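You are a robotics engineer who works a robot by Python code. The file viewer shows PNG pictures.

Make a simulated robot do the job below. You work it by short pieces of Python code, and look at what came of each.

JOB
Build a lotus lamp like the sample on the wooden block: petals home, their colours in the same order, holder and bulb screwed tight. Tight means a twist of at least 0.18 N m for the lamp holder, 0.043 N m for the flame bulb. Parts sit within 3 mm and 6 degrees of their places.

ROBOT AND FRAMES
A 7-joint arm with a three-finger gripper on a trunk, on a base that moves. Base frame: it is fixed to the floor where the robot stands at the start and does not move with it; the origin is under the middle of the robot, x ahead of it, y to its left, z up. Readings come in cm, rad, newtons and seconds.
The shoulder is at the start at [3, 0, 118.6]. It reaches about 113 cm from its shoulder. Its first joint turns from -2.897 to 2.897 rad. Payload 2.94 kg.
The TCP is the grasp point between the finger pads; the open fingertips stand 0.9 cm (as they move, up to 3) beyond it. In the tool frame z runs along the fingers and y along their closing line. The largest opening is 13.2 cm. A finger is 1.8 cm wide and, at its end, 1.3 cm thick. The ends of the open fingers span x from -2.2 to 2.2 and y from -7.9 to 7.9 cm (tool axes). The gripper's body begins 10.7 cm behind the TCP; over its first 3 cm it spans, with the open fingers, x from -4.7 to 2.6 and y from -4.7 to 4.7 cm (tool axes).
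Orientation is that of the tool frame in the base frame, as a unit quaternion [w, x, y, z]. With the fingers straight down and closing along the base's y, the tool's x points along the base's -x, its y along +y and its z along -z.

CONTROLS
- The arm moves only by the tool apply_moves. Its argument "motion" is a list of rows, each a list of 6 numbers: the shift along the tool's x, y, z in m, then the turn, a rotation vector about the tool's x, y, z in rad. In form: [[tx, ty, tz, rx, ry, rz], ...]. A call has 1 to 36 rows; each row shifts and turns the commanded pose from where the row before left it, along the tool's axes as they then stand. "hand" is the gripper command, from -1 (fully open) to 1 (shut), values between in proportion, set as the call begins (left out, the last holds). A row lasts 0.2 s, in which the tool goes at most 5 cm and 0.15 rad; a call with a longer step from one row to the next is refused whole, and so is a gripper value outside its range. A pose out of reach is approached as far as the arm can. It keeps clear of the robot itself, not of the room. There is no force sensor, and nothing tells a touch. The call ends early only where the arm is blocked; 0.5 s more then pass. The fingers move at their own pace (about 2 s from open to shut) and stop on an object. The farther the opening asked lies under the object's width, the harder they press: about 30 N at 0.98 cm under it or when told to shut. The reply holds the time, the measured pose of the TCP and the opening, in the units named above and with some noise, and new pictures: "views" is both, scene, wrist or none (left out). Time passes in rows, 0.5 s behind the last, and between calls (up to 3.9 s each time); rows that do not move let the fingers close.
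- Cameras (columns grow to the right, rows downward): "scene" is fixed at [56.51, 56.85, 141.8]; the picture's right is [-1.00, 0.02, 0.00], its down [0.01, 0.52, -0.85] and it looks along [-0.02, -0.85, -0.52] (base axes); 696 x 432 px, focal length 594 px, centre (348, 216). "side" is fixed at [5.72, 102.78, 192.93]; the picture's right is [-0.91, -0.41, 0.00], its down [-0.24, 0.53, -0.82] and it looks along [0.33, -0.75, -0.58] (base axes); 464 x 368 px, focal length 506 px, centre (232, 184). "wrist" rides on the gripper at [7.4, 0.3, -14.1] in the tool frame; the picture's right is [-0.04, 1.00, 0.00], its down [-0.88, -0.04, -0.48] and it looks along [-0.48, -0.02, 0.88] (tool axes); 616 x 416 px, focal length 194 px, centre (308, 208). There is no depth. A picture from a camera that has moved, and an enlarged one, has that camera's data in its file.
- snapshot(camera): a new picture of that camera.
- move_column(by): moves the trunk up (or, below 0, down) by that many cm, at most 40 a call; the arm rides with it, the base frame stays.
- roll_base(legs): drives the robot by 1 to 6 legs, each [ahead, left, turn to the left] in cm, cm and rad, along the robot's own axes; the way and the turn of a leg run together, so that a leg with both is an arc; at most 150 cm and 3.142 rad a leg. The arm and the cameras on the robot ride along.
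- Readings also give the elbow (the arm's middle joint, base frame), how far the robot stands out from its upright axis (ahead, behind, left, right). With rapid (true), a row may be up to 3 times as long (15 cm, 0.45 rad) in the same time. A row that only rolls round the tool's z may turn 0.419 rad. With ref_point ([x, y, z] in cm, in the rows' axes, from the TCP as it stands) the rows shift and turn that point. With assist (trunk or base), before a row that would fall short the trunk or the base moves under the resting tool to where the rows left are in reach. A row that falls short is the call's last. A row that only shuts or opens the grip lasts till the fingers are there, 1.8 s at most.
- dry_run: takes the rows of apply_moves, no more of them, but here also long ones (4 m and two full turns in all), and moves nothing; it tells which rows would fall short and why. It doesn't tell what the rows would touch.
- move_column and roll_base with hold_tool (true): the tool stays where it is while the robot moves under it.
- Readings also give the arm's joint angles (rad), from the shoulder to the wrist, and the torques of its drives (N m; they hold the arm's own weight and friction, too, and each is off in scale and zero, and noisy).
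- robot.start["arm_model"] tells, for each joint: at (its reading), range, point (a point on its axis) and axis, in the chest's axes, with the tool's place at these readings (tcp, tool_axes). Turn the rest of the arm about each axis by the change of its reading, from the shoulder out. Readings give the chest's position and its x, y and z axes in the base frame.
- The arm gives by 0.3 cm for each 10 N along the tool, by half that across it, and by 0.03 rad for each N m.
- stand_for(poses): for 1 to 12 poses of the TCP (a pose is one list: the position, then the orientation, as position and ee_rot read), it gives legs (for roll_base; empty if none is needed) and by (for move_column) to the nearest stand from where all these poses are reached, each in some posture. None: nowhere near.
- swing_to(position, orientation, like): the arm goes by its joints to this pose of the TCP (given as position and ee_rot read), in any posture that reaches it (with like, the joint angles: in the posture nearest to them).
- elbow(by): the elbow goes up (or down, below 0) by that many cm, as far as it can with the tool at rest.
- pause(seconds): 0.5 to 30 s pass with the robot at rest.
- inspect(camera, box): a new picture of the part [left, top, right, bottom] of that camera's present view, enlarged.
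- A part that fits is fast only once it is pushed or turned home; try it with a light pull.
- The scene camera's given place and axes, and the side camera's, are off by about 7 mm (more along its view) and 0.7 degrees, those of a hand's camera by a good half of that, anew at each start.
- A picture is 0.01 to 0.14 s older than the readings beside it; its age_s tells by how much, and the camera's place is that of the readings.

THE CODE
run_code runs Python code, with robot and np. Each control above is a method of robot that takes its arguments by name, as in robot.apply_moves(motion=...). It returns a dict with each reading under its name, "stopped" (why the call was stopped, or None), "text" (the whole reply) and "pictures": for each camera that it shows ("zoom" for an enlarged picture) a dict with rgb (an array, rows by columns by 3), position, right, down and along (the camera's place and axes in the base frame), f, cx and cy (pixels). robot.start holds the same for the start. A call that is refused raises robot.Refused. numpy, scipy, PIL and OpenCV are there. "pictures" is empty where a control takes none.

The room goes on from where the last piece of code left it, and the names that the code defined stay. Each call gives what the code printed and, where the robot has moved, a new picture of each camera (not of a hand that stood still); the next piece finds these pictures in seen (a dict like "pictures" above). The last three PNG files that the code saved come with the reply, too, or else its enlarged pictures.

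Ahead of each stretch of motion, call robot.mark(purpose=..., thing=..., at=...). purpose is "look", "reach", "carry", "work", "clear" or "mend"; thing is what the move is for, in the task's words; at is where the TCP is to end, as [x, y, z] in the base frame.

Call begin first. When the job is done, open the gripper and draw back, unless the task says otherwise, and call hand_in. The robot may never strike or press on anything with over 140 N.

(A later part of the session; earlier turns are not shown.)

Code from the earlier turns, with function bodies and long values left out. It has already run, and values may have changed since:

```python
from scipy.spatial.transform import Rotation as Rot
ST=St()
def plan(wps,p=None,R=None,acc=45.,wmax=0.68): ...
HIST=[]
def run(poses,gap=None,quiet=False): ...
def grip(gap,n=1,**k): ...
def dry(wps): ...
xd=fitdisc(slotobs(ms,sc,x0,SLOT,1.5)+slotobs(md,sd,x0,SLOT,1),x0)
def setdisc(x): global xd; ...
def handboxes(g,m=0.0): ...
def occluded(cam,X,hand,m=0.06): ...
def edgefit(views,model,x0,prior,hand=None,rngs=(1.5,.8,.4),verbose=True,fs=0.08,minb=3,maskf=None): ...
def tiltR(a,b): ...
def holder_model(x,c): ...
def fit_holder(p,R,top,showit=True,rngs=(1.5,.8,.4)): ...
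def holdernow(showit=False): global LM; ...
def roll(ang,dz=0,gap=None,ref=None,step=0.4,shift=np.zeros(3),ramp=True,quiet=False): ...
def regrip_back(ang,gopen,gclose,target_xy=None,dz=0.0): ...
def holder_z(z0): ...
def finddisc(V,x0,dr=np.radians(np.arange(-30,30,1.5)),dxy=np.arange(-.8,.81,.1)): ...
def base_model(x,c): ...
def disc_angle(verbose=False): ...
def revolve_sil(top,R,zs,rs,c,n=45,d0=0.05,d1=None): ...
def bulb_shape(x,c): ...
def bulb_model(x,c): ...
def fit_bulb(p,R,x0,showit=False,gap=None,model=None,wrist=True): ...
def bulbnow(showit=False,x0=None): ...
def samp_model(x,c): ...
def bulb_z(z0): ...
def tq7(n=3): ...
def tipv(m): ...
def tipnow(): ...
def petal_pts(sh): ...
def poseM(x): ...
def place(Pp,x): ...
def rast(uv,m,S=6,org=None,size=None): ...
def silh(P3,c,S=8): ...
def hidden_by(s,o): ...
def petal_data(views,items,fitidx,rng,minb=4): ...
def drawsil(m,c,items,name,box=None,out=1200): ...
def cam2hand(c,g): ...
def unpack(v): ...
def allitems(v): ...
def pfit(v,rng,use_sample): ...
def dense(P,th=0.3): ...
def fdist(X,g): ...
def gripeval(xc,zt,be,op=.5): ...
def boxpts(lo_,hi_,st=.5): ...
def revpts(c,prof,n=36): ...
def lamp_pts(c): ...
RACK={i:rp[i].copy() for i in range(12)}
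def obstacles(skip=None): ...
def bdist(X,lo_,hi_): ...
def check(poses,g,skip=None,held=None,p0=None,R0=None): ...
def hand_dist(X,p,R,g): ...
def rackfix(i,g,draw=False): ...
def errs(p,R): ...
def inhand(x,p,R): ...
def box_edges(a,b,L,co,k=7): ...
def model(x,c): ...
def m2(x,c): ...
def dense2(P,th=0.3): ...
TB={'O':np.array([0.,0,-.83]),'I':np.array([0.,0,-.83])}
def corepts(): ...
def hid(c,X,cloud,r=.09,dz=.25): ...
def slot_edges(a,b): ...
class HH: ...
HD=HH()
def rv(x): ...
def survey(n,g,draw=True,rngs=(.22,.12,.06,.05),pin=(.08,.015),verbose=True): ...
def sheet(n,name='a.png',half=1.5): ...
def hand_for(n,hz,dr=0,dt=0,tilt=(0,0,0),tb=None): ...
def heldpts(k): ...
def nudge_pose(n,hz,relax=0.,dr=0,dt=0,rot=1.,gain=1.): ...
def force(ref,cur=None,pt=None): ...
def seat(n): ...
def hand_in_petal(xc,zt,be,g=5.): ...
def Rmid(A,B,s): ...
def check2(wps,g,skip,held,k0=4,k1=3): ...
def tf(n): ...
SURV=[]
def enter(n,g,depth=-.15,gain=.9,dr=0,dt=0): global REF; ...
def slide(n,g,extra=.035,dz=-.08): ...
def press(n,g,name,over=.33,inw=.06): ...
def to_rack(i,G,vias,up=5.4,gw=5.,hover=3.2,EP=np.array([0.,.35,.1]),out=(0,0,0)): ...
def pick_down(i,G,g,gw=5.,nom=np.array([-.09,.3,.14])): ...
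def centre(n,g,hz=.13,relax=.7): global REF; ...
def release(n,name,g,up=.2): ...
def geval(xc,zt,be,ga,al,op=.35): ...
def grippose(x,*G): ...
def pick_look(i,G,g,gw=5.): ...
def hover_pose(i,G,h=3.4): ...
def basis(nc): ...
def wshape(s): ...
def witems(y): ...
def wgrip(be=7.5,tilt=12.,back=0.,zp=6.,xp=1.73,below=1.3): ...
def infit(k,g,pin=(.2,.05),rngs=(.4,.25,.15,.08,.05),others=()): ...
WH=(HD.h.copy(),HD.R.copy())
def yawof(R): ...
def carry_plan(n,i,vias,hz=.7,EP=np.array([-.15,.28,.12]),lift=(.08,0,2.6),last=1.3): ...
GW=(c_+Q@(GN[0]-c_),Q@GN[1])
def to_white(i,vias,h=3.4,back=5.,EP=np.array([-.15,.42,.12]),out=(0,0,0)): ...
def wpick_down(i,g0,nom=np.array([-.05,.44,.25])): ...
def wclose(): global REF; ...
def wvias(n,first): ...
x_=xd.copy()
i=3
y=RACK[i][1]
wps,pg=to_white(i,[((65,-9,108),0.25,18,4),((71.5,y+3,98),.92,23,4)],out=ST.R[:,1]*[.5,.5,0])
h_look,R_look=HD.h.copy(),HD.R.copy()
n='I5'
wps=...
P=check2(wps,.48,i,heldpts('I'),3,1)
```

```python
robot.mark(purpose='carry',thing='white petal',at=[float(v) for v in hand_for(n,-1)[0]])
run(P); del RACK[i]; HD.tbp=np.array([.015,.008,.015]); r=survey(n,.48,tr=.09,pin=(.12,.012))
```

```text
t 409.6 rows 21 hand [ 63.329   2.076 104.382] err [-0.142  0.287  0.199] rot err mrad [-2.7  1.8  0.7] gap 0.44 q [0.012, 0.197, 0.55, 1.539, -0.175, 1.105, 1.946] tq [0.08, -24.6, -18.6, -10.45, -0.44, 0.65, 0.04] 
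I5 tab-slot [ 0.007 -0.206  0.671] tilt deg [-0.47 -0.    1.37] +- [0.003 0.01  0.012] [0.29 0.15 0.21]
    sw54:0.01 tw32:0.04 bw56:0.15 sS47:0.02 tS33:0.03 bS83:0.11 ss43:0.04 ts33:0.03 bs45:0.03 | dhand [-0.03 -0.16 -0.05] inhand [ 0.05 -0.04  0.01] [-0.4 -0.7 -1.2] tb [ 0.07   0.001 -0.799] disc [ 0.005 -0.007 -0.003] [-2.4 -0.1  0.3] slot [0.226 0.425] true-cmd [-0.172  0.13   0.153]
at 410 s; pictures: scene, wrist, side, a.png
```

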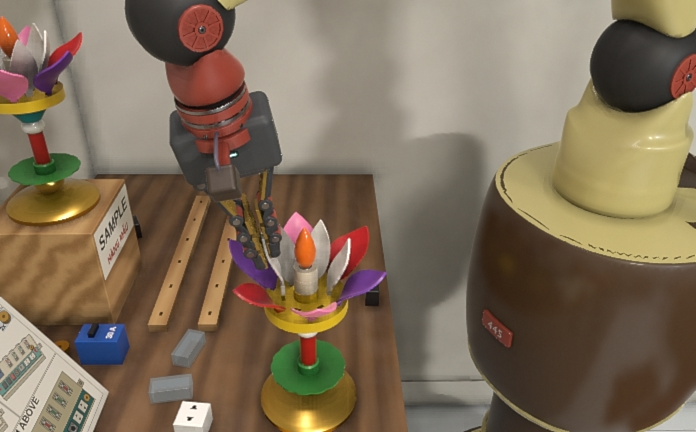

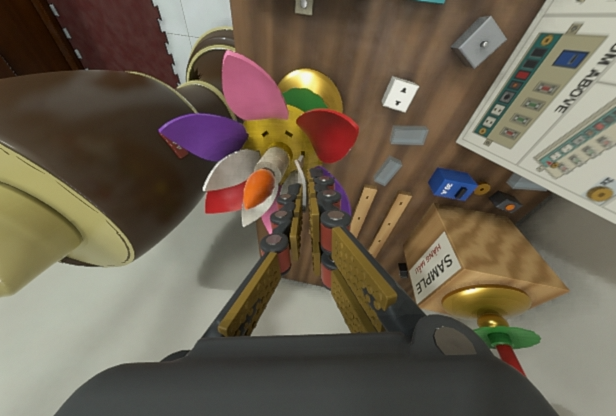

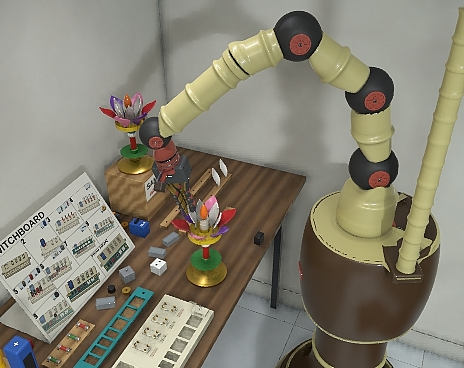

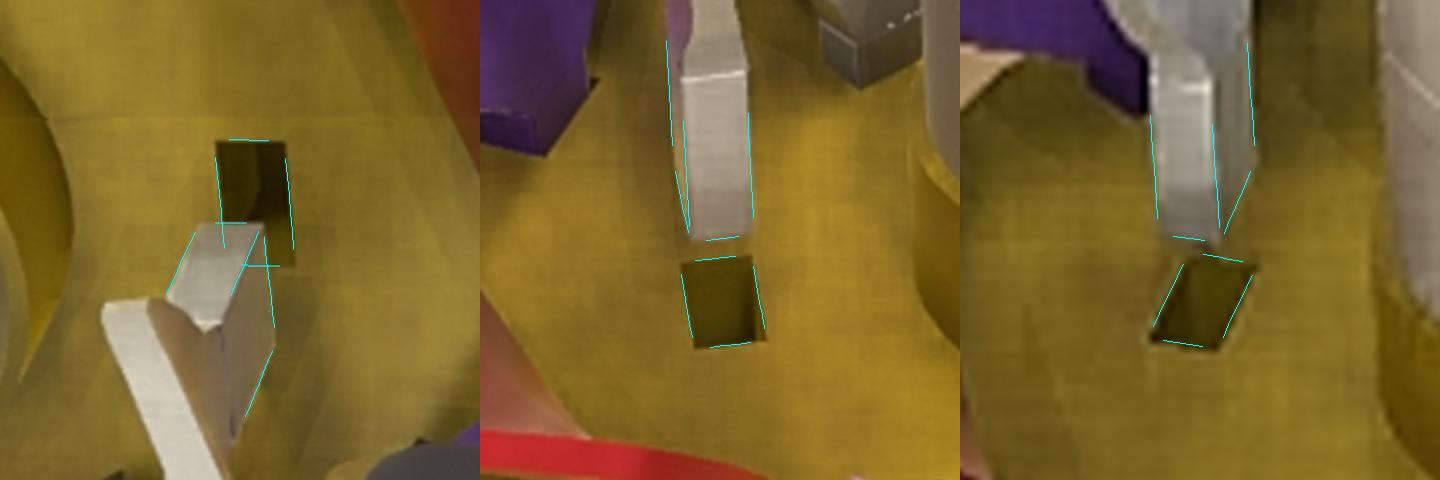

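```python
NOM=np.array([-.2,.25,.13]); r=centre(n,.48,hz=.14,relax=.5)
```

```text
cmd [-0.008  0.032 -0.52 ]
t 410.4 rows 2 hand [ 63.283   2.224 103.847] err [-0.179  0.403  0.183] rot err mrad [-7.   3.5 -1.9] gap 0.44 q [0.014, 0.204, 0.553, 1.538, -0.162, 1.1, 1.962] tq [0.55, -25.23, -19.04, -10.05, -0.21, 0.57, -0.05] 
I5 tab-slot [0.011 0.045 0.154] tilt deg [-0.12  0.02 -0.09] +- [0.004 0.009 0.01 ] [0.28 0.17 0.21]
    sw50:0.03 tw32:0.04 bw55:0.18 sS33:0.01 tS33:0.03 bS83:0.07 ss35:0.04 ts33:0.03 bs46:0.03 | dhand [ 0.01 -0.16 -0.04] inhand [-0.01 -0.    0.01] [0.  0.  0.1] tb [ 0.075  0.003 -0.8  ] disc [-0.001 -0.016 -0.007] [-4.2  2.7 -3.1] slot [0.226 0.425] true-cmd [-0.167  0.246  0.147]
at 410 s; pictures: scene, wrist, side, a.png
```

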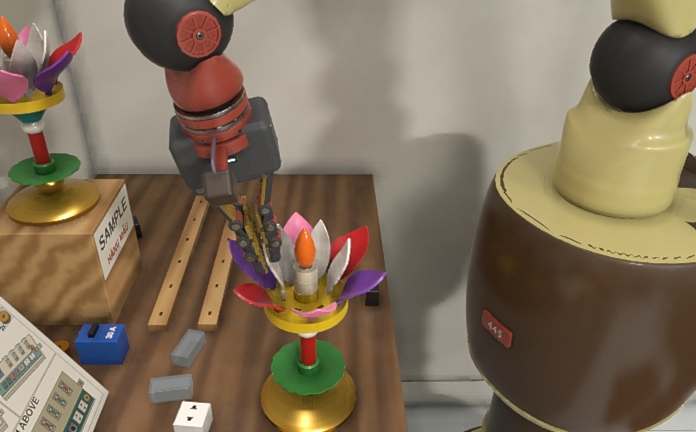

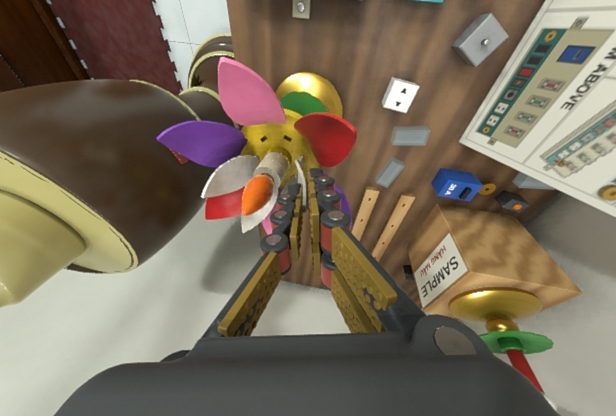

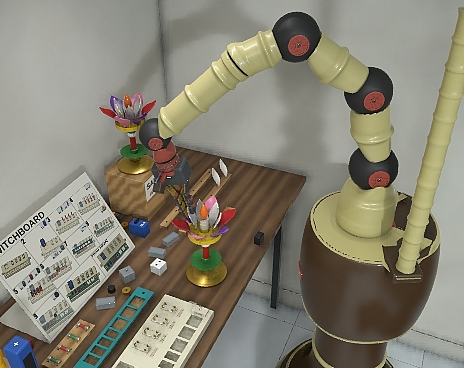

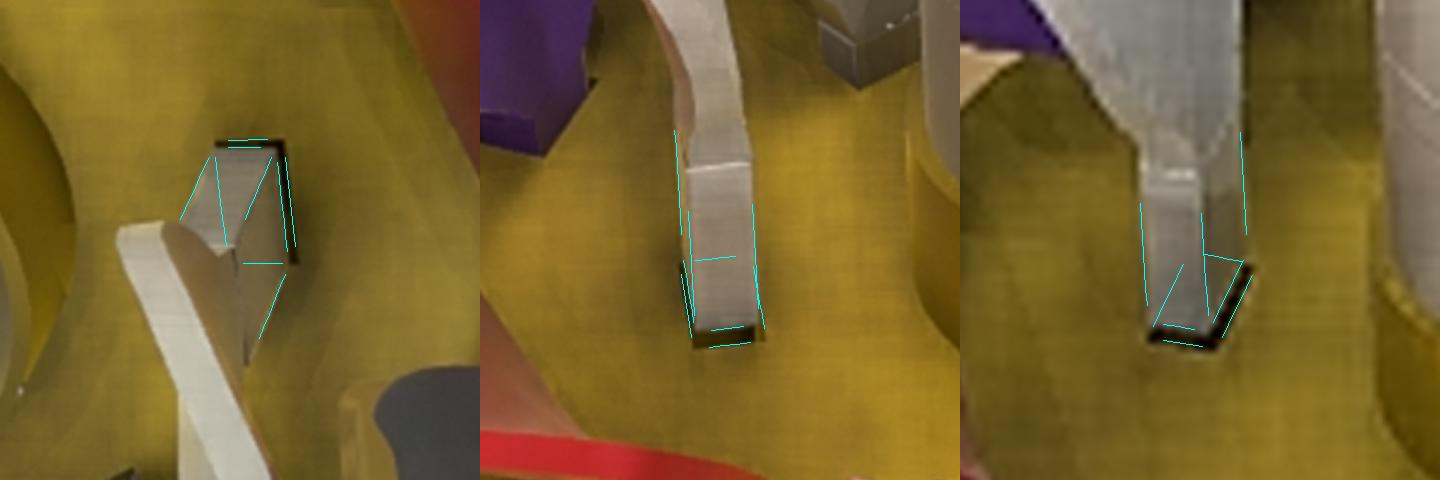

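```python
r,F=enter(n,.48,depth=-.16,gain=.8)
```

```text
cmd [-0.004 -0.038 -0.314]
t 411.1 rows 3 hand [ 63.144   2.205 103.769] err [-0.314  0.423  0.418] rot err mrad [-6.1  3.9 -2.2] gap 0.44 q [0.014, 0.204, 0.553, 1.538, -0.164, 1.096, 1.963] tq [-0.27, -23.44, -18.89, -10.51, -0.16, 0.58, -0.06] 
I5 tab-slot [-0.017  0.037  0.02 ] tilt deg [-0.07  0.19 -0.26] +- [0.006 0.013 0.027] [0.33 0.17 0.23]
    sw50:0.03 tw19:0.04 bw58:0.13 sS33:0.01 tS21:0.03 bS82:0.07 ss30:0.05 ts21:0.03 bs45:0.03 | dhand [ 0.12 -0.11 -0.07] inhand [-0.01  0.    0.01] [ 0.2  0.2 -0.1] tb [ 0.072 -0.001 -0.799] disc [0.002 0.    0.003] [-1.9  0.9 -1.1] slot [0.226 0.425] true-cmd [-0.199  0.313  0.353]
force r,t,z [-0.   0.3 -1.3]
at 411 s; pictures: scene, wrist, side, a.png
```

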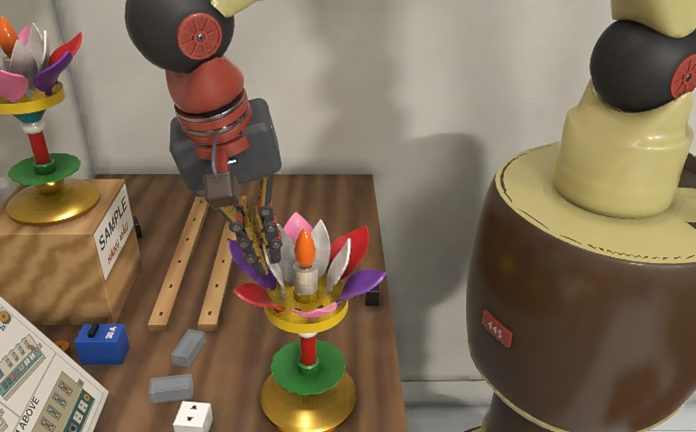

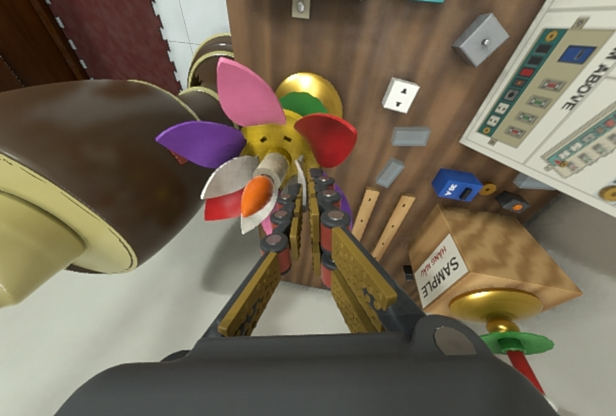

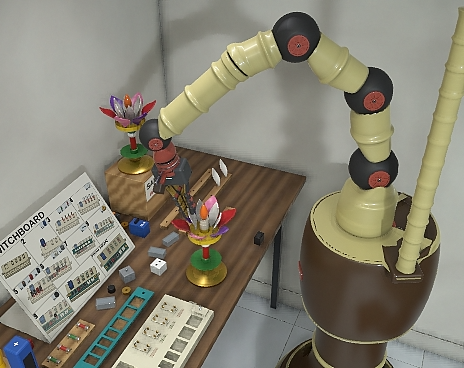

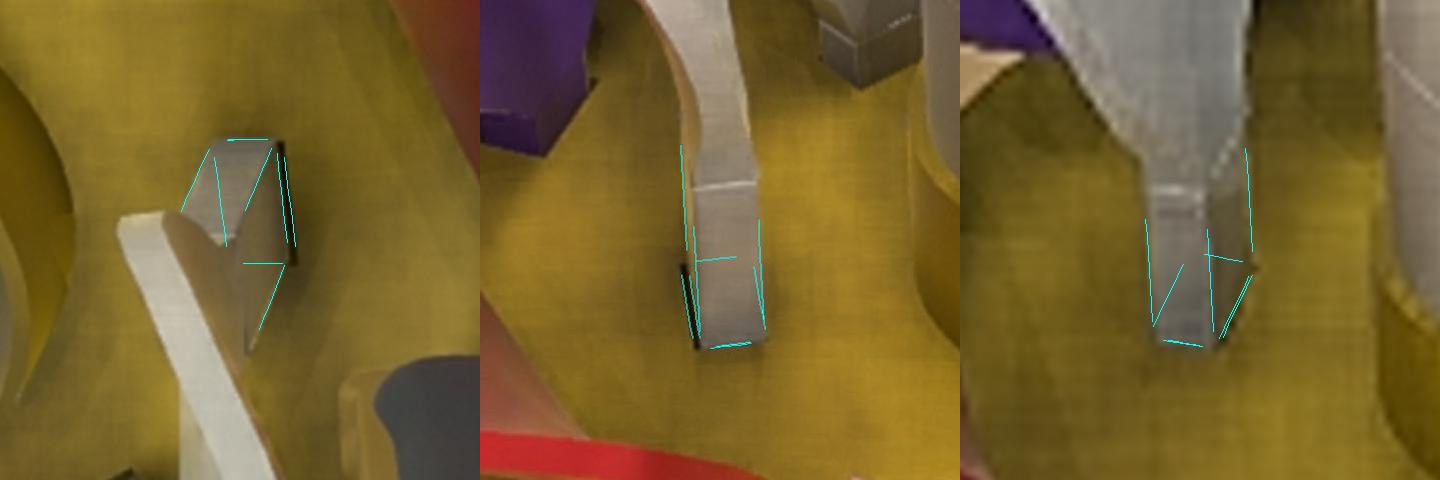

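```python
r,F=slide(n,.48,.06,dz=-.05)
```

```text
t 411.6 rows 2 hand [ 63.172   2.    103.595] err [-0.343  0.301  0.294] rot err mrad [-5.1  1.9 -3.8] gap 0.44 q [0.016, 0.204, 0.557, 1.541, -0.164, 1.091, 1.963] tq [0.15, -25.06, -18.66, -10.16, -0.18, 0.92, -0.01] 
I5 tab-slot [-0.026 -0.013 -0.175] tilt deg [-0.2  -0.08 -0.17] +- [0.006 0.012 0.025] [0.29 0.17 0.23]
    sw50:0.02 tw17:0.05 bw59:0.16 sS33:0.02 tS18:0.04 bS79:0.07 ss31:0.04 ts18:0.03 bs45:0.02 | dhand [ 0.08  0.02 -0.09] inhand [ 0.01  0.01 -0.  ] [-0.2 -0.1 -0. ] tb [ 0.072  0.001 -0.799] disc [ 0.002  0.003 -0.003] [ 1.1  2.5 -1.1] slot [0.227 0.425] true-cmd [-0.266  0.319  0.202]
force r,t,z [-0.8  0.   0.5]
at 412 s; pictures: scene, wrist, side, a.png
```

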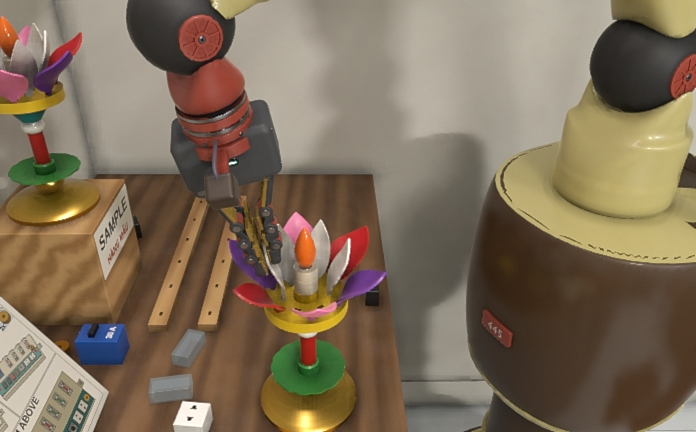

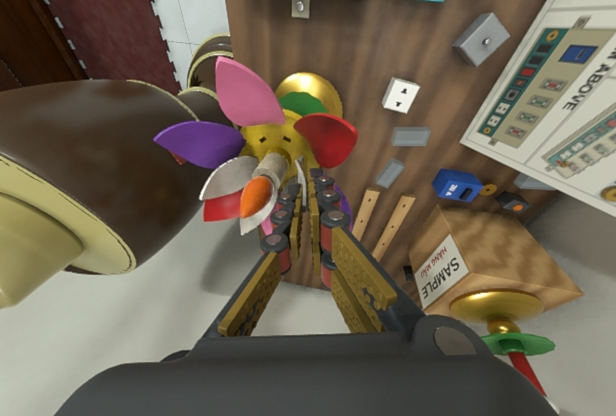

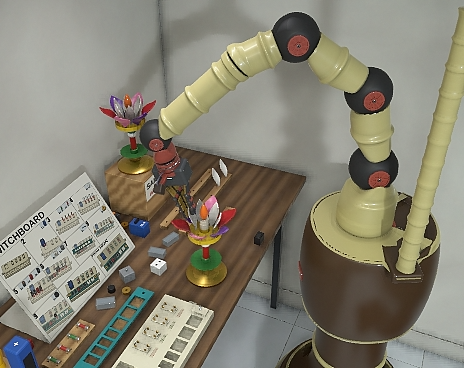

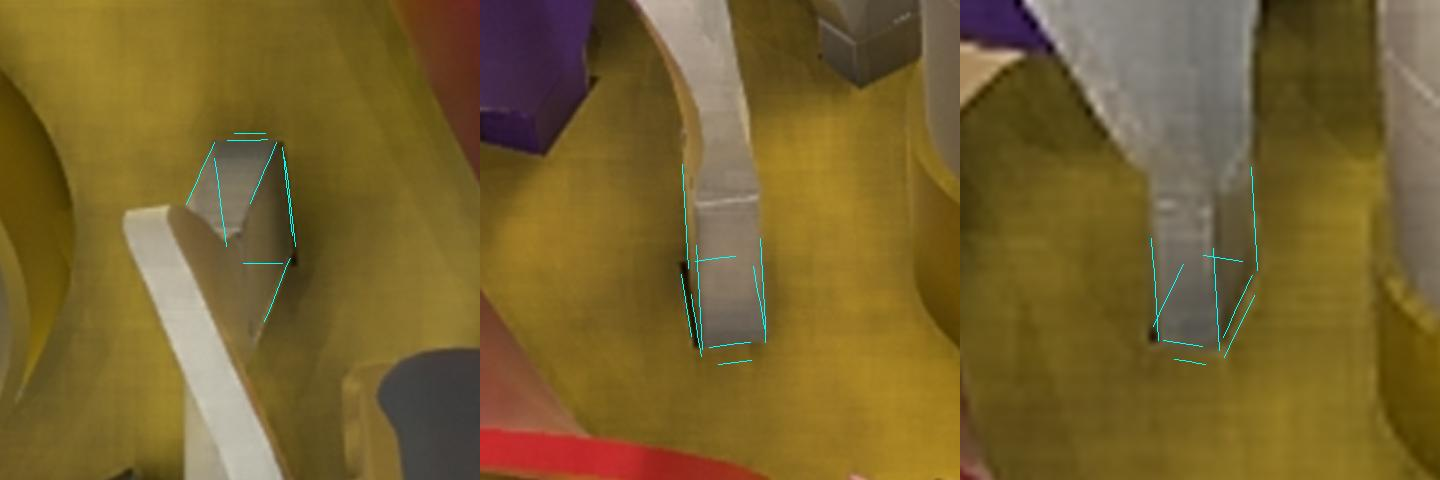

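```python
r,F=press(n,.48,'white',over=.36,inw=0.0)
_=run([(ST.p.copy(),ST.R.copy())]*5)
r=survey(n,.48,pin=(.03,.01)); F=tf(n)
```

```text
force r,t,z [-0.8  0.   0.5]
t 412.8 rows 5 hand [ 63.359   2.064 102.579] err [-0.185  0.351  0.464] rot err mrad [-6.5  8.7 -4. ] gap 0.44 q [0.017, 0.225, 0.56, 1.529, -0.164, 1.086, 1.962] tq [0.31, -21.05, -15.73, -8.75, -0.13, -0.56, -0.01] 
I5 tab-slot [ 0.039  0.006 -0.994] tilt deg [ 0.66  0.7  -0.77] +- [0.018 0.031 0.033] [0.38 0.2  0.33]
    sw44:0.02 bw59:0.10 sS33:0.01 bS76:0.07 ss36:0.03 bs45:0.03 | dhand [ 0.04 -0.03  0.08] inhand [ 0.02 -0.03 -0.01] [0.5 0.9 0.4] tb [ 0.07  -0.    -0.799] disc [-0.     0.006  0.001] [ 0.   3.5 -2.3] slot [0.226 0.426] true-cmd [-0.142  0.32   0.54 ]
force r,t,z [ 1.2  0.1 -8.8]
t 413.9 rows 5 hand [ 63.43    2.155 102.655] err [-0.114  0.441  0.54 ] rot err mrad [-8.8  9.6 -2.9] gap 0.46 q [0.016, 0.229, 0.559, 1.525, -0.164, 1.089, 1.962] tq [-0.07, -21.5, -15.96, -9.04, -0.1, -0.75, 0.0] 
I5 tab-slot [ 0.043  0.019 -0.984] tilt deg [ 0.67  1.07 -0.82] +- [0.017 0.025 0.029] [0.33 0.19 0.29]
    sw43:0.02 bw56:0.11 sS34:0.01 bS75:0.07 ss36:0.03 bs45:0.03 | dhand [ 0.03 -0.09 -0.  ] inhand [-0.   -0.04  0.  ] [0.3 0.1 0. ] tb [ 0.07  -0.    -0.799] disc [ 0.001  0.003 -0.001] [-0.9  3.9 -2.4] slot [0.226 0.426] true-cmd [-0.088  0.353  0.536]
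force r,t,z [ 1.7  0.5 -8.5]
at 414 s; pictures: scene, wrist, side, a.png
```

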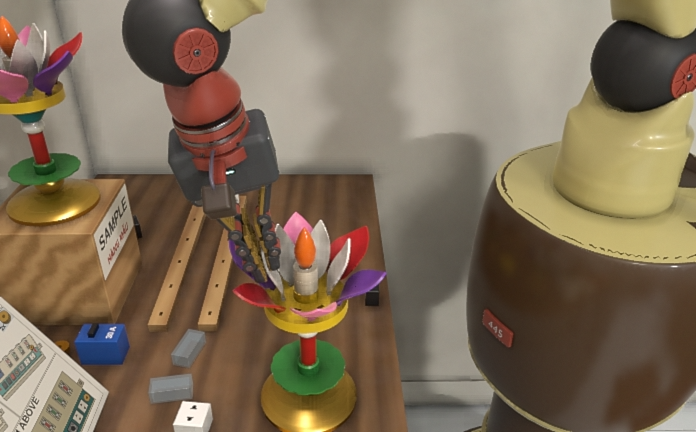

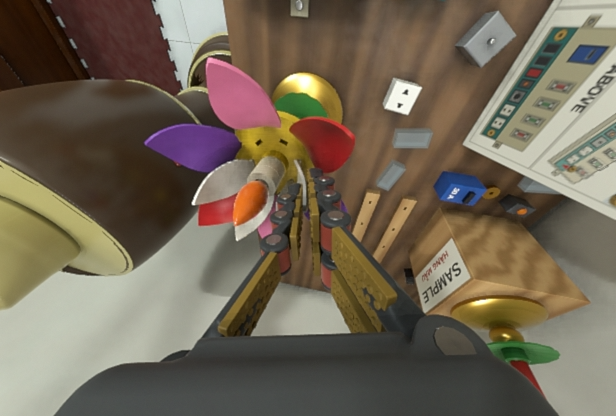

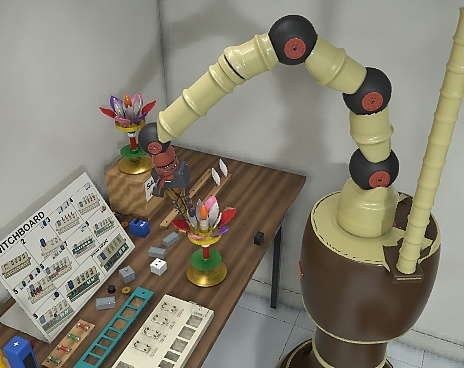

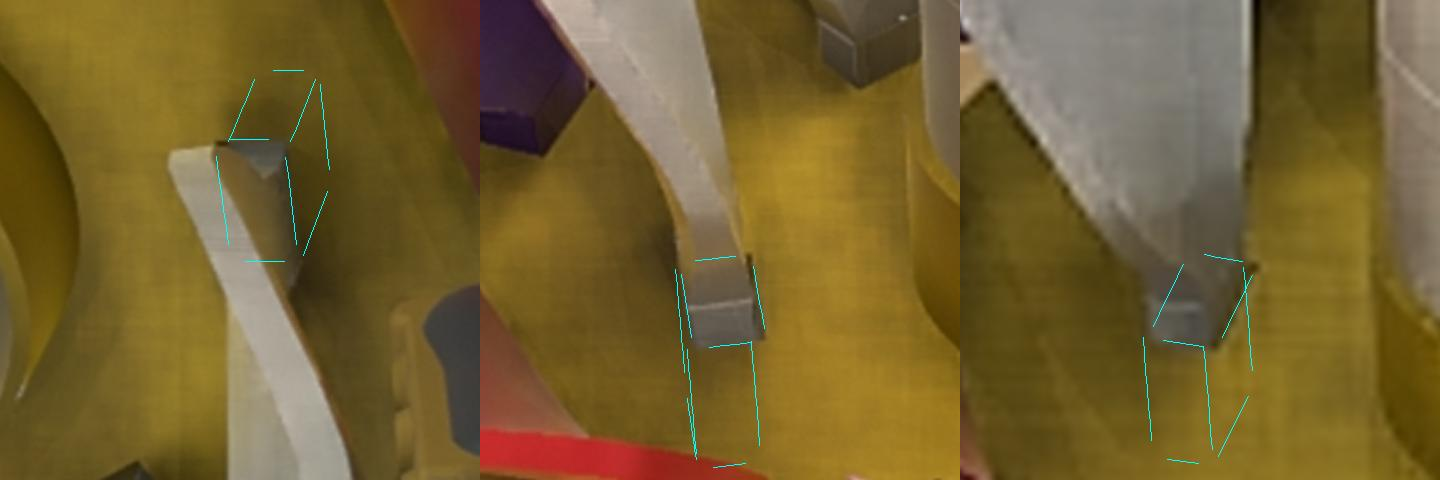

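```python
r=release(n,'white',1.6); print(xd.round(3))
```

```text
t 414.9 rows 2 hand [ 63.293   2.156 102.61 ] err [-0.221  0.458  0.295] rot err mrad [-5.1 -1.2 -0.7] gap 1.6 q [0.016, 0.216, 0.564, 1.538, -0.166, 1.072, 1.965] tq [-0.05, -24.69, -19.02, -10.4, -0.36, 0.61, -0.02] 
I5 tab-slot [-0.026 -0.035 -0.994] tilt deg [0.24 3.84 0.07] +- [0.015 0.034 0.024] [0.34 0.15 0.2 ]
    sw45:0.03 bw110:0.12 sS34:0.01 bS147:0.06 ss36:0.03 bs59:0.03 | dhand [ 0.08 -0.1  -0.06] inhand [ 0.06 -0.08 -0.04] [ 0.3  0.3 -0. ] tb [ 0.07  -0.    -0.799] disc [-0.     0.005  0.001] [-0.7  3.6 -2.3] slot [0.226 0.427] true-cmd [-0.138  0.358  0.239]
[58.715  1.285 95.847 -0.001  0.004  0.689]
at 415 s; pictures: scene, wrist, side, a.png
```

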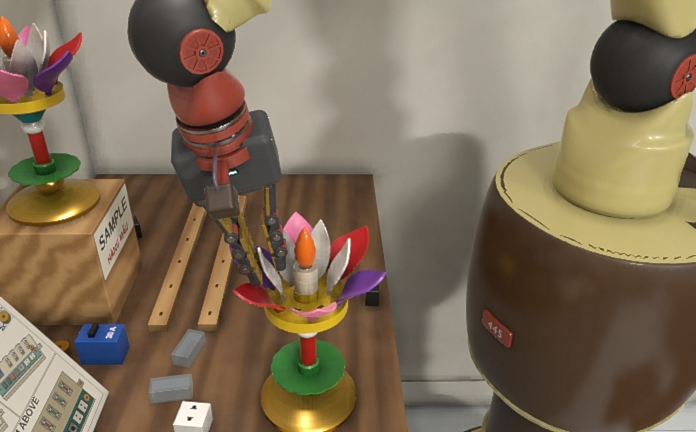

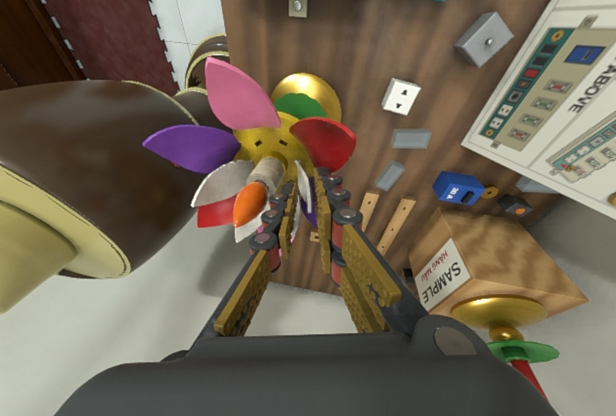

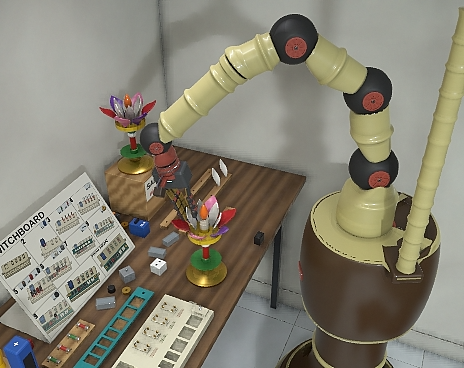

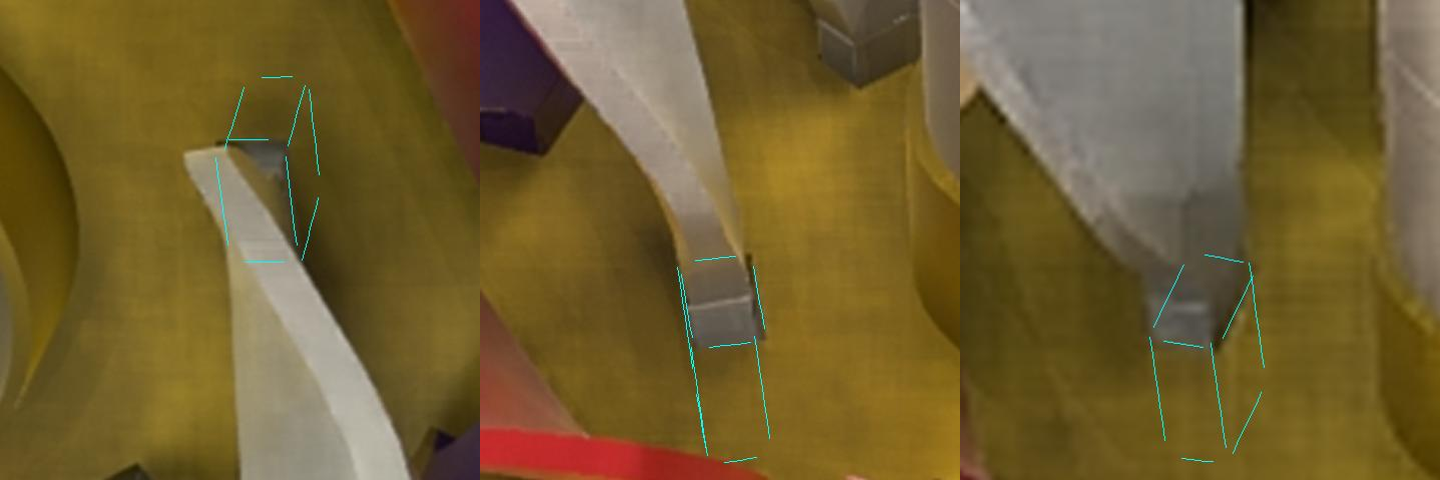

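```python
x_=xd.copy(); x_[:5]=[58.715,1.282,95.846,0,0.001]; setdisc(x_); TB['I']=np.array([0.07,0,-0.79])
i=4; y=RACK[i][1]
wps,pg=to_white(i,[((67.5,-4,108),0.25,18,4),((72.5,y+4,97),.92,23,4)],out=ST.R[:,1]*[.5,.5,0])
P=check2(wps,1.6,i,None,3,0); check(P[:4],1.6); dry(wps); print(pg)
print(np.array([p for p,R in P]).round(1))
```

```text
clear (fingers, body, held) {'rack': [3.64, 9.0], 'own': [0.63, 8.83], 'O5': [2.72, 9.0], 'I4': [3.02, 9.0], 'I5': [3.68, 9.0]}
clear (fingers, body, held) {'lamp': [1.17, 5.22], 'O5': [0.99, 8.2], 'O0': [0.55, 6.84], 'I4': [1.31, 7.64], 'I5': [0.48, 6.13]}
18 every row is in reach
[ 76.224 -41.388  86.422]
[[ 63.7   1.7 103.2]
 [ 64.2   1.8 105. ]
 [ 64.7   1.7 106.9]
 [ 66.   -0.7 107.6]
 [ 67.2  -4.  107.6]
 [ 68.1  -8.1 106.7]
 [ 68.7 -12.3 105.3]
 [ 69.4 -16.5 103.9]
 [ 70.  -20.8 102.5]
 [ 70.6 -25.  101.1]
 [ 71.3 -29.3  99.7]
 [ 71.9 -33.5  98.3]
 [ 72.8 -37.   96.8]
 [ 74.  -39.2  95.3]
 [ 75.5 -41.   93.5]
 [ 76.4 -41.7  91.9]
 [ 76.8 -41.8  90.5]
 [ 77.1 -41.8  89.6]]
at 415 s; pictures: scene, wrist, side
```

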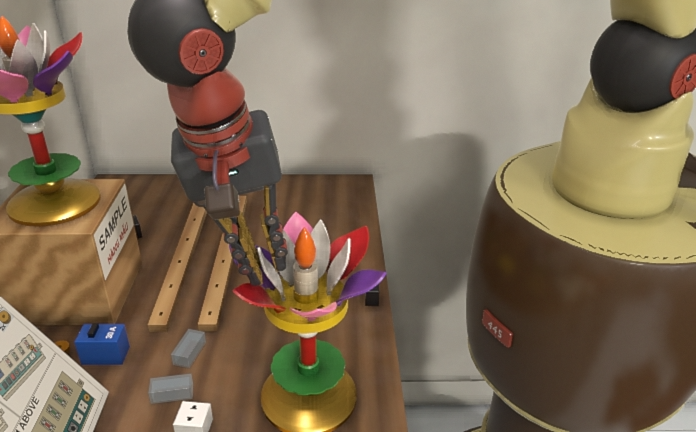

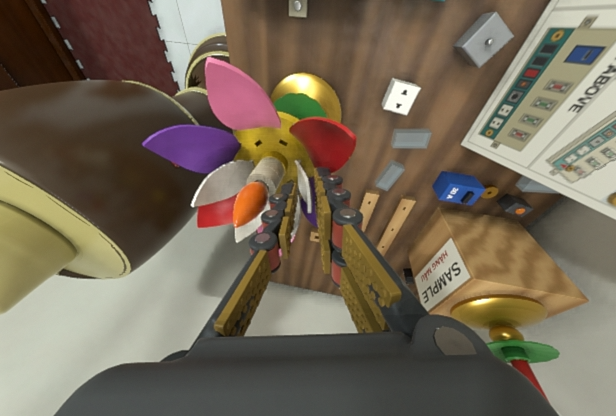

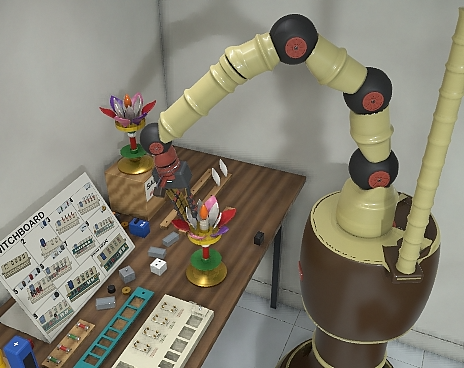

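```python
P=plan(wps)
robot.mark(purpose='reach',thing='white petal',at=[float(v) for v in pg])
run(P); x=wpick_down(i,1.6,nom=np.array([-.22,.36,.42]))
```

```text
t 419.5 rows 18 hand [ 76.833 -41.504  89.935] err [-0.221  0.303  0.301] rot err mrad [-1.  -0.4  3.4] gap 1.6 q [0.745, 0.665, 0.504, 1.157, -0.318, 0.974, 1.457] tq [0.18, -35.35, -20.97, -10.14, -0.55, 0.39, 0.07] 
petal 4 shift [-0.098 -0.018 -0.173 -0.006 -0.005 -0.002] 120 0.45
e [-0.12  0.32  0.47] correction [-0.68  0.12 -3.64]
t 420.7 rows 4 hand [ 76.404 -41.493  86.255] err [0.026 0.197 0.259] rot err mrad [-2.3 -1.6 -0.1] gap 1.6 q [0.745, 0.7, 0.531, 1.152, -0.339, 0.92, 1.494] tq [0.97, -35.04, -20.83, -10.16, -0.62, 0.35, 0.04] 
petal 4 shift [-0.075 -0.104 -0.454  0.002 -0.    -0.014] 116 0.69
hand off the planned grip [0.231 0.047 0.304] [-0.54 -0.38  0.6 ]
at 421 s; pictures: scene, wrist, side, b.png
```

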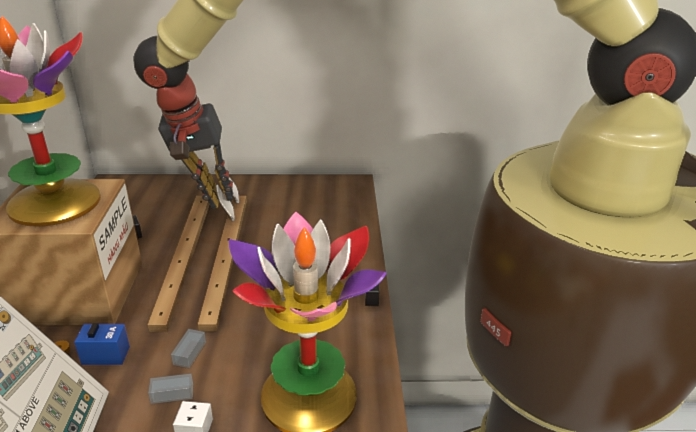

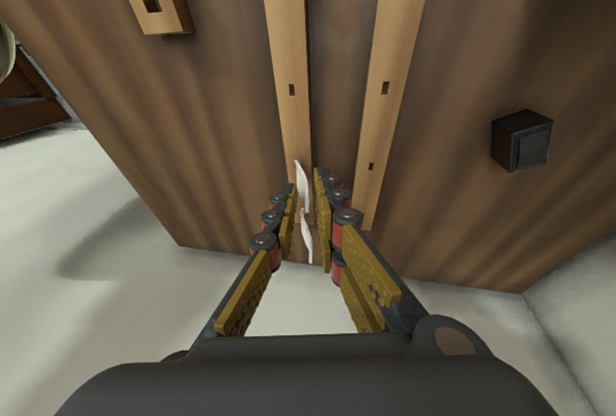

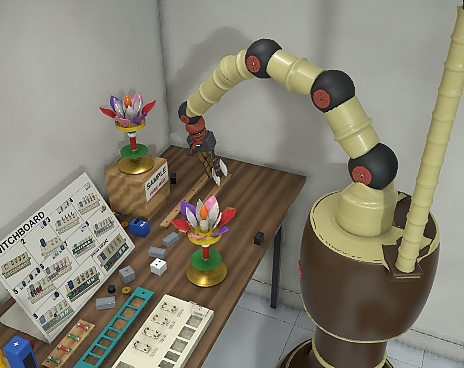

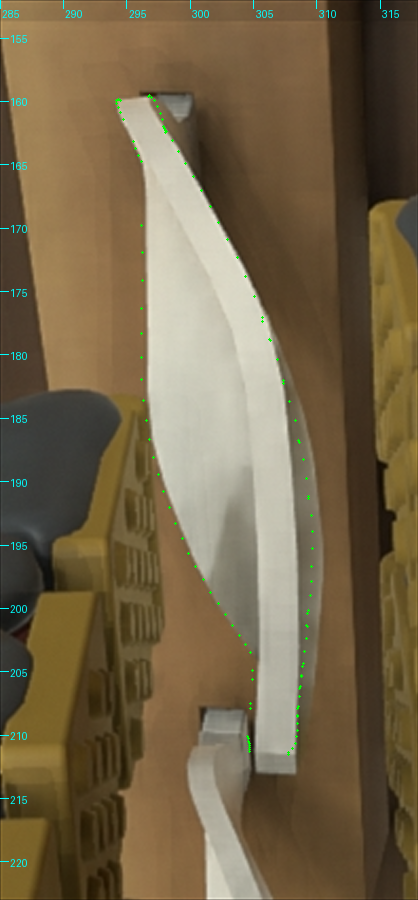

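```python
sv=RACK[i].copy()
for dx in (-.05,-.12):
    RACK[i]=sv+[dx,0.05,-.1,0,0,0]
    x=pick_look(i,GW,1.6)
RACK[i]=sv; print(HD.h.round(3))
```

```text
petal 4 shift [-0.014 -0.143 -0.332  0.001 -0.001 -0.013] 114 0.67
hand off the planned grip [0.228 0.029 0.279] [-0.5  -0.33  0.55]
petal 4 shift [ 0.03  -0.179 -0.399  0.002  0.001 -0.015] 113 0.66
hand off the planned grip [0.237 0.075 0.351] [-0.54 -0.42  0.66]
[ 1.39  -0.841  7.499]
at 421 s; pictures: b.png
```

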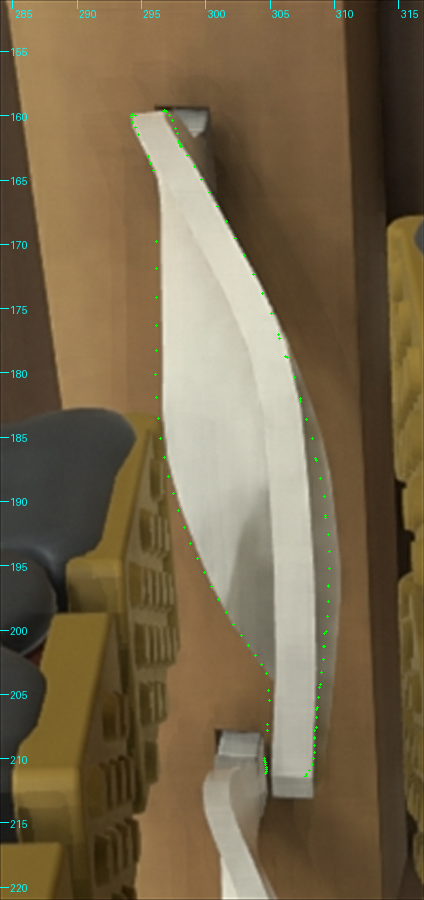

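```python
REF=HIST[-1]; q=ST.p+[-.22,0.02,0]
run([(q,ST.R),(q,ST.R)],0); 
if ST.r['finger_gap']>.6: grip(0,1)
print(force(REF)[0].round(1))
HD.h,HD.R=WH[0]+[.08,0,0],WH[1].copy()
n='I0'
wps=carry_plan(n,i,wvias(n,[((74,y+1,97),0,.1,16,4),((70,-8,111.5),0,.55,23,4),((66,4.5,112.3),0,.85,20,3)]),EP=np.array([-.22,.28,.16]),lift=(0,0,2.4))
P=check2(wps,.48,i,heldpts('I'),3,1); dry(wps)
print(np.array([p for p,R in P]).round(1))
```

```text
t 421.3 rows 2 hand [ 76.023 -41.448  86.513] err [-0.135  0.221  0.518] rot err mrad [-3.8 -0.3 -0.7] gap 0.51 q [0.745, 0.691, 0.534, 1.159, -0.34, 0.915, 1.496] tq [0.57, -34.04, -20.98, -10.02, -0.48, 0.62, -0.03] 
[-0.5  0.6 -0. ]
end [ 60.43   5.32 104.19] yaw -1.58 -0.38
clear (fingers, body, held) {'lamp': [1.26, 6.78, 0.83], 'O1': [2.91, 8.37, 1.81], 'O5': [5.18, 9.0, 2.5], 'O0': [3.31, 9.0, 1.54], 'I2': [5.81, 8.92, 3.89], 'I4': [5.27, 9.0, 3.5], 'I5': [1.78, 9.0, 0.94]}
23 every row is in reach
[[ 76.2 -41.7  86.8]
 [ 76.1 -41.7  88. ]
 [ 75.9 -41.5  89.5]
 [ 75.2 -41.2  92.3]
 [ 74.4 -40.5  95.3]
 [ 73.8 -38.4  97.8]
 [ 73.2 -34.3  99.8]
 [ 72.7 -30.2 101.6]
 [ 72.2 -26.1 103.4]
 [ 71.7 -22.  105.3]
 [ 71.2 -17.9 107.1]
 [ 70.7 -13.8 108.9]
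 [ 70.1  -9.6 110.7]
 [ 69.3  -5.8 111.6]
 [ 68.1  -2.  111.9]
 [ 66.9   1.7 112.1]
 [ 64.9   4.6 112.3]
 [ 62.2   6.  112.3]
 [ 60.7   6.1 110.6]
 [ 60.6   5.7 108.4]
 [ 60.5   5.4 106.4]
 [ 60.4   5.3 105. ]
 [ 60.4   5.3 104.2]]
at 421 s; pictures: scene, wrist, side
```

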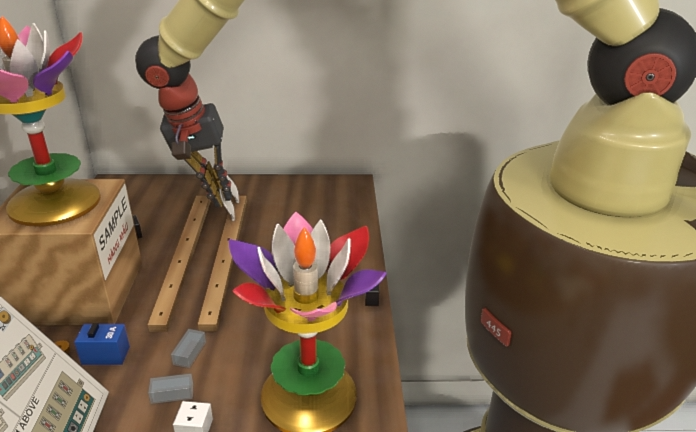

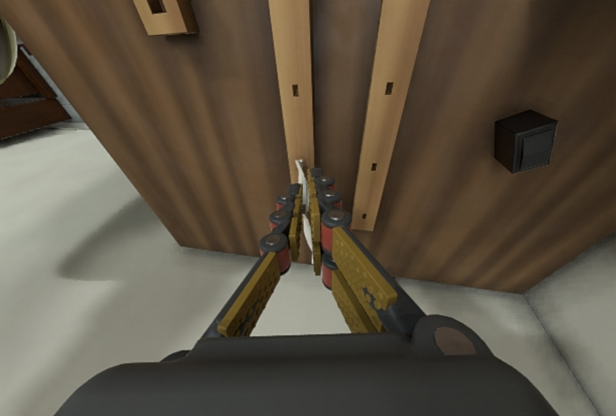

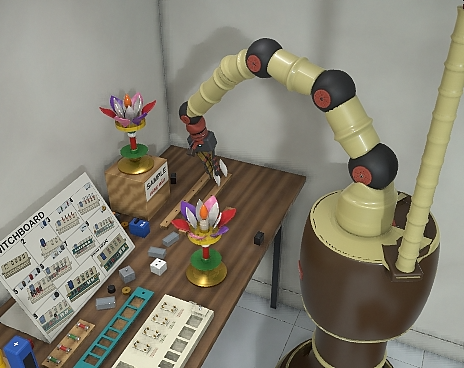

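```python
Pt=[(p+[-.22,.28,.16],R) for p,R in P]; check(Pt[4:],.48,i,heldpts('I'),*Pt[3])
robot.mark(purpose='carry',thing='white petal',at=[float(v) for v in hand_for(n,-1)[0]])
run(P); del RACK[i]; HD.tbp=np.array([.015,.008,.015]); r=survey(n,.48,tr=.09,pin=(.12,.012))
```

```text
clear (fingers, body, held) {'lamp': [1.44, 6.28, 0.7], 'O1': [2.35, 7.75, 1.41], 'O2': [4.83, 9.0, 3.48], 'O5': [4.98, 9.0, 2.66], 'O0': [2.75, 9.0, 1.38], 'I2': [5.41, 8.42, 3.65], 'I4': [5.24, 9.0, 3.65], 'I5': [1.8, 8.86, 0.84]}
t 427.1 rows 23 hand [ 60.322   5.646 104.365] err [-0.104  0.324  0.179] rot err mrad [-5.1 -3.5 -8.2] gap 0.51 q [-0.152, 0.028, 0.613, 1.717, -0.391, 0.853, 1.241] tq [-0.25, -21.09, -17.86, -10.59, -0.58, 0.33, -0.07] 
I0 tab-slot [ 0.055 -0.256  0.766] tilt deg [ 0.27 -0.11 -0.03] +- [0.008 0.008 0.011] [0.3  0.3  0.41]
    sw34:0.02 tw32:0.05 bw52:0.14 sS27:0.02 tS33:0.10 bS24:0.08 ss26:0.04 ts33:0.03 bs29:0.03 | dhand [ 0.22 -0.11 -0.13] inhand [ 0.06  0.   -0.17] [-0.3  0.6 -0.4] tb [ 0.067  0.001 -0.779] disc [-0.003 -0.001 -0.001] [-0.9  2.2 -0.4] slot [0.227 0.426] true-cmd [0.114 0.21  0.052]
at 427 s; pictures: scene, wrist, side, a.png
```

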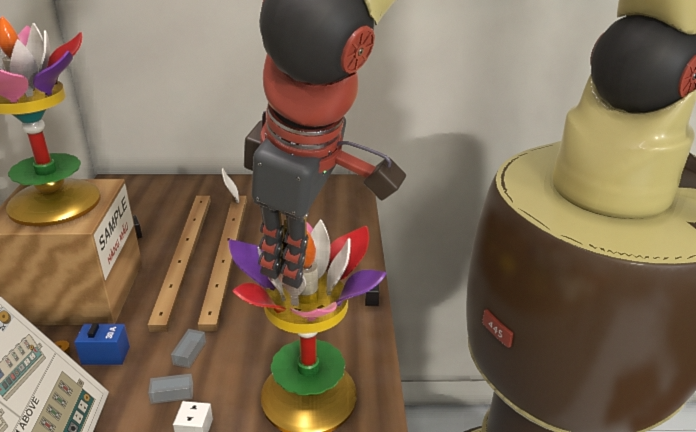

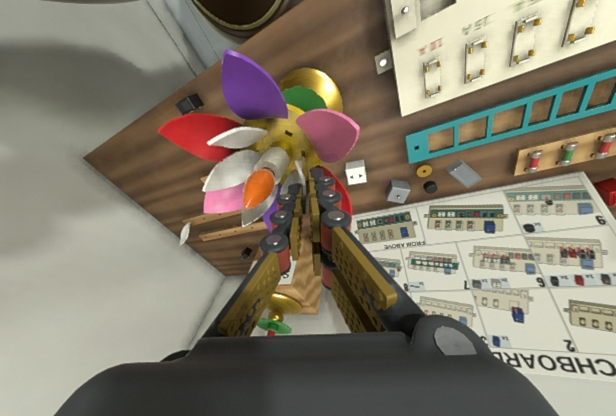

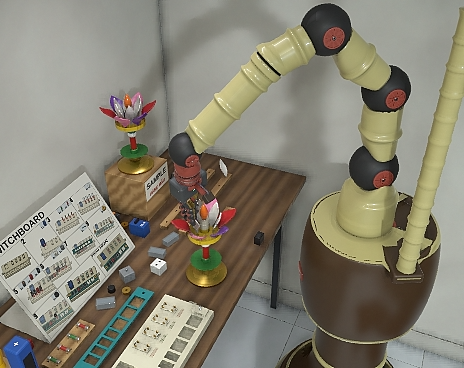

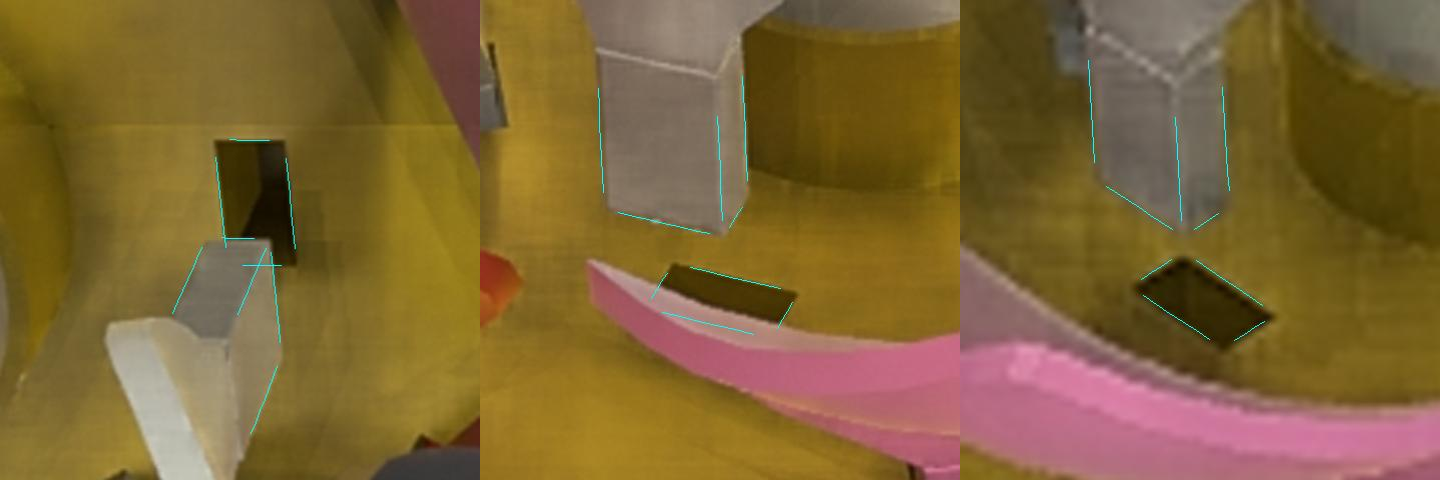

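```python
print(type(SURV),len(SURV)); 
try:
    print(SURV[-1].keys())
    for s in SURV:
        print(s.get('n'),np.round(s['r'][:3],2),np.round(s['p']-s['cmd'],2) if 'cmd' in s else '')
except Exception as e: print(e, SURV[-1])
```

```text
<class 'list'> 50
dict_keys(['p', 'R', 'a', 'A', 'tb', 'x', 'r', 'M', 'y', 'sl', 'n', 'g', 'placed'])
O2 [ 0.   -0.12  0.09] 
O2 [ 0.03  0.03 -0.01] 
O2 [-0.03 -0.02 -0.2 ] 
O2 [-0.02 -0.02 -1.  ] 
O2 [ 0.14 -0.01 -1.14] 
O3 [ 0.08 -0.14  0.61] 
O3 [-0.05  0.04  0.15] 
O3 [ 0.03  0.03 -0.09] 
O3 [-0.04  0.   -0.98] 
O3 [-0.03  0.   -0.98] 
O4 [-0.18  0.1   0.68] 
O4 [ 0.02 -0.    0.19] 
O4 [ 0.03 -0.03 -0.23] 
O4 [-0.02  0.01 -0.99] 
O4 [-0.03 -0.02 -0.97] 
O5 [0.02 0.05 0.74] 
O5 [ 0.12 -0.01  0.16] 
O5 [-0.02  0.   -0.15] 
O5 [-0.05  0.02 -0.98] 
O5 [-0.05 -0.   -0.98] 
O0 [-0.09  0.08  0.55] 
O0 [ 0.   -0.03  0.25] 
O0 [ 0.03 -0.02 -0.12] 
O0 [-0.03  0.02 -0.98] 
O0 [ 0.    0.01 -0.97] 
I2 [-0.09 -0.11  0.64] 
I2 [ 0.01 -0.04  0.24] 
I2 [ 0.02  0.02 -0.03] 
I2 [-0.02  0.01 -0.23] 
I2 [-0.03 -0.02 -0.97] 
I2 [-0.03  0.01 -0.95] 
I3 [0.   0.15 0.88] 
I3 [ 0.04 -0.03  0.18] 
I3 [-0.05 -0.01  0.01] 
I3 [ 0.01 -0.02 -0.1 ] 
I3 [-0.03  0.04 -0.99] 
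I3 [-0.31  0.06 -0.89] 
I4 [-0.01  0.03  0.84] 
I4 [-0.06 -0.02  0.2 ] 
I4 [ 0.02 -0.01 -0.22] 
I4 [ 0.01  0.   -0.99] 
I4 [-0.04  0.   -0.97] 
I5 [ 0.01 -0.21  0.67] 
I5 [0.01 0.04 0.15] 
I5 [-0.02  0.04  0.02] 
I5 [-0.03 -0.01 -0.18] 
I5 [ 0.04  0.01 -0.99] 
I5 [ 0.04  0.02 -0.98] 
I5 [-0.03 -0.04 -0.99] 
I0 [ 0.05 -0.26  0.77]
at 427 s; pictures: none, as the robot has not moved
```

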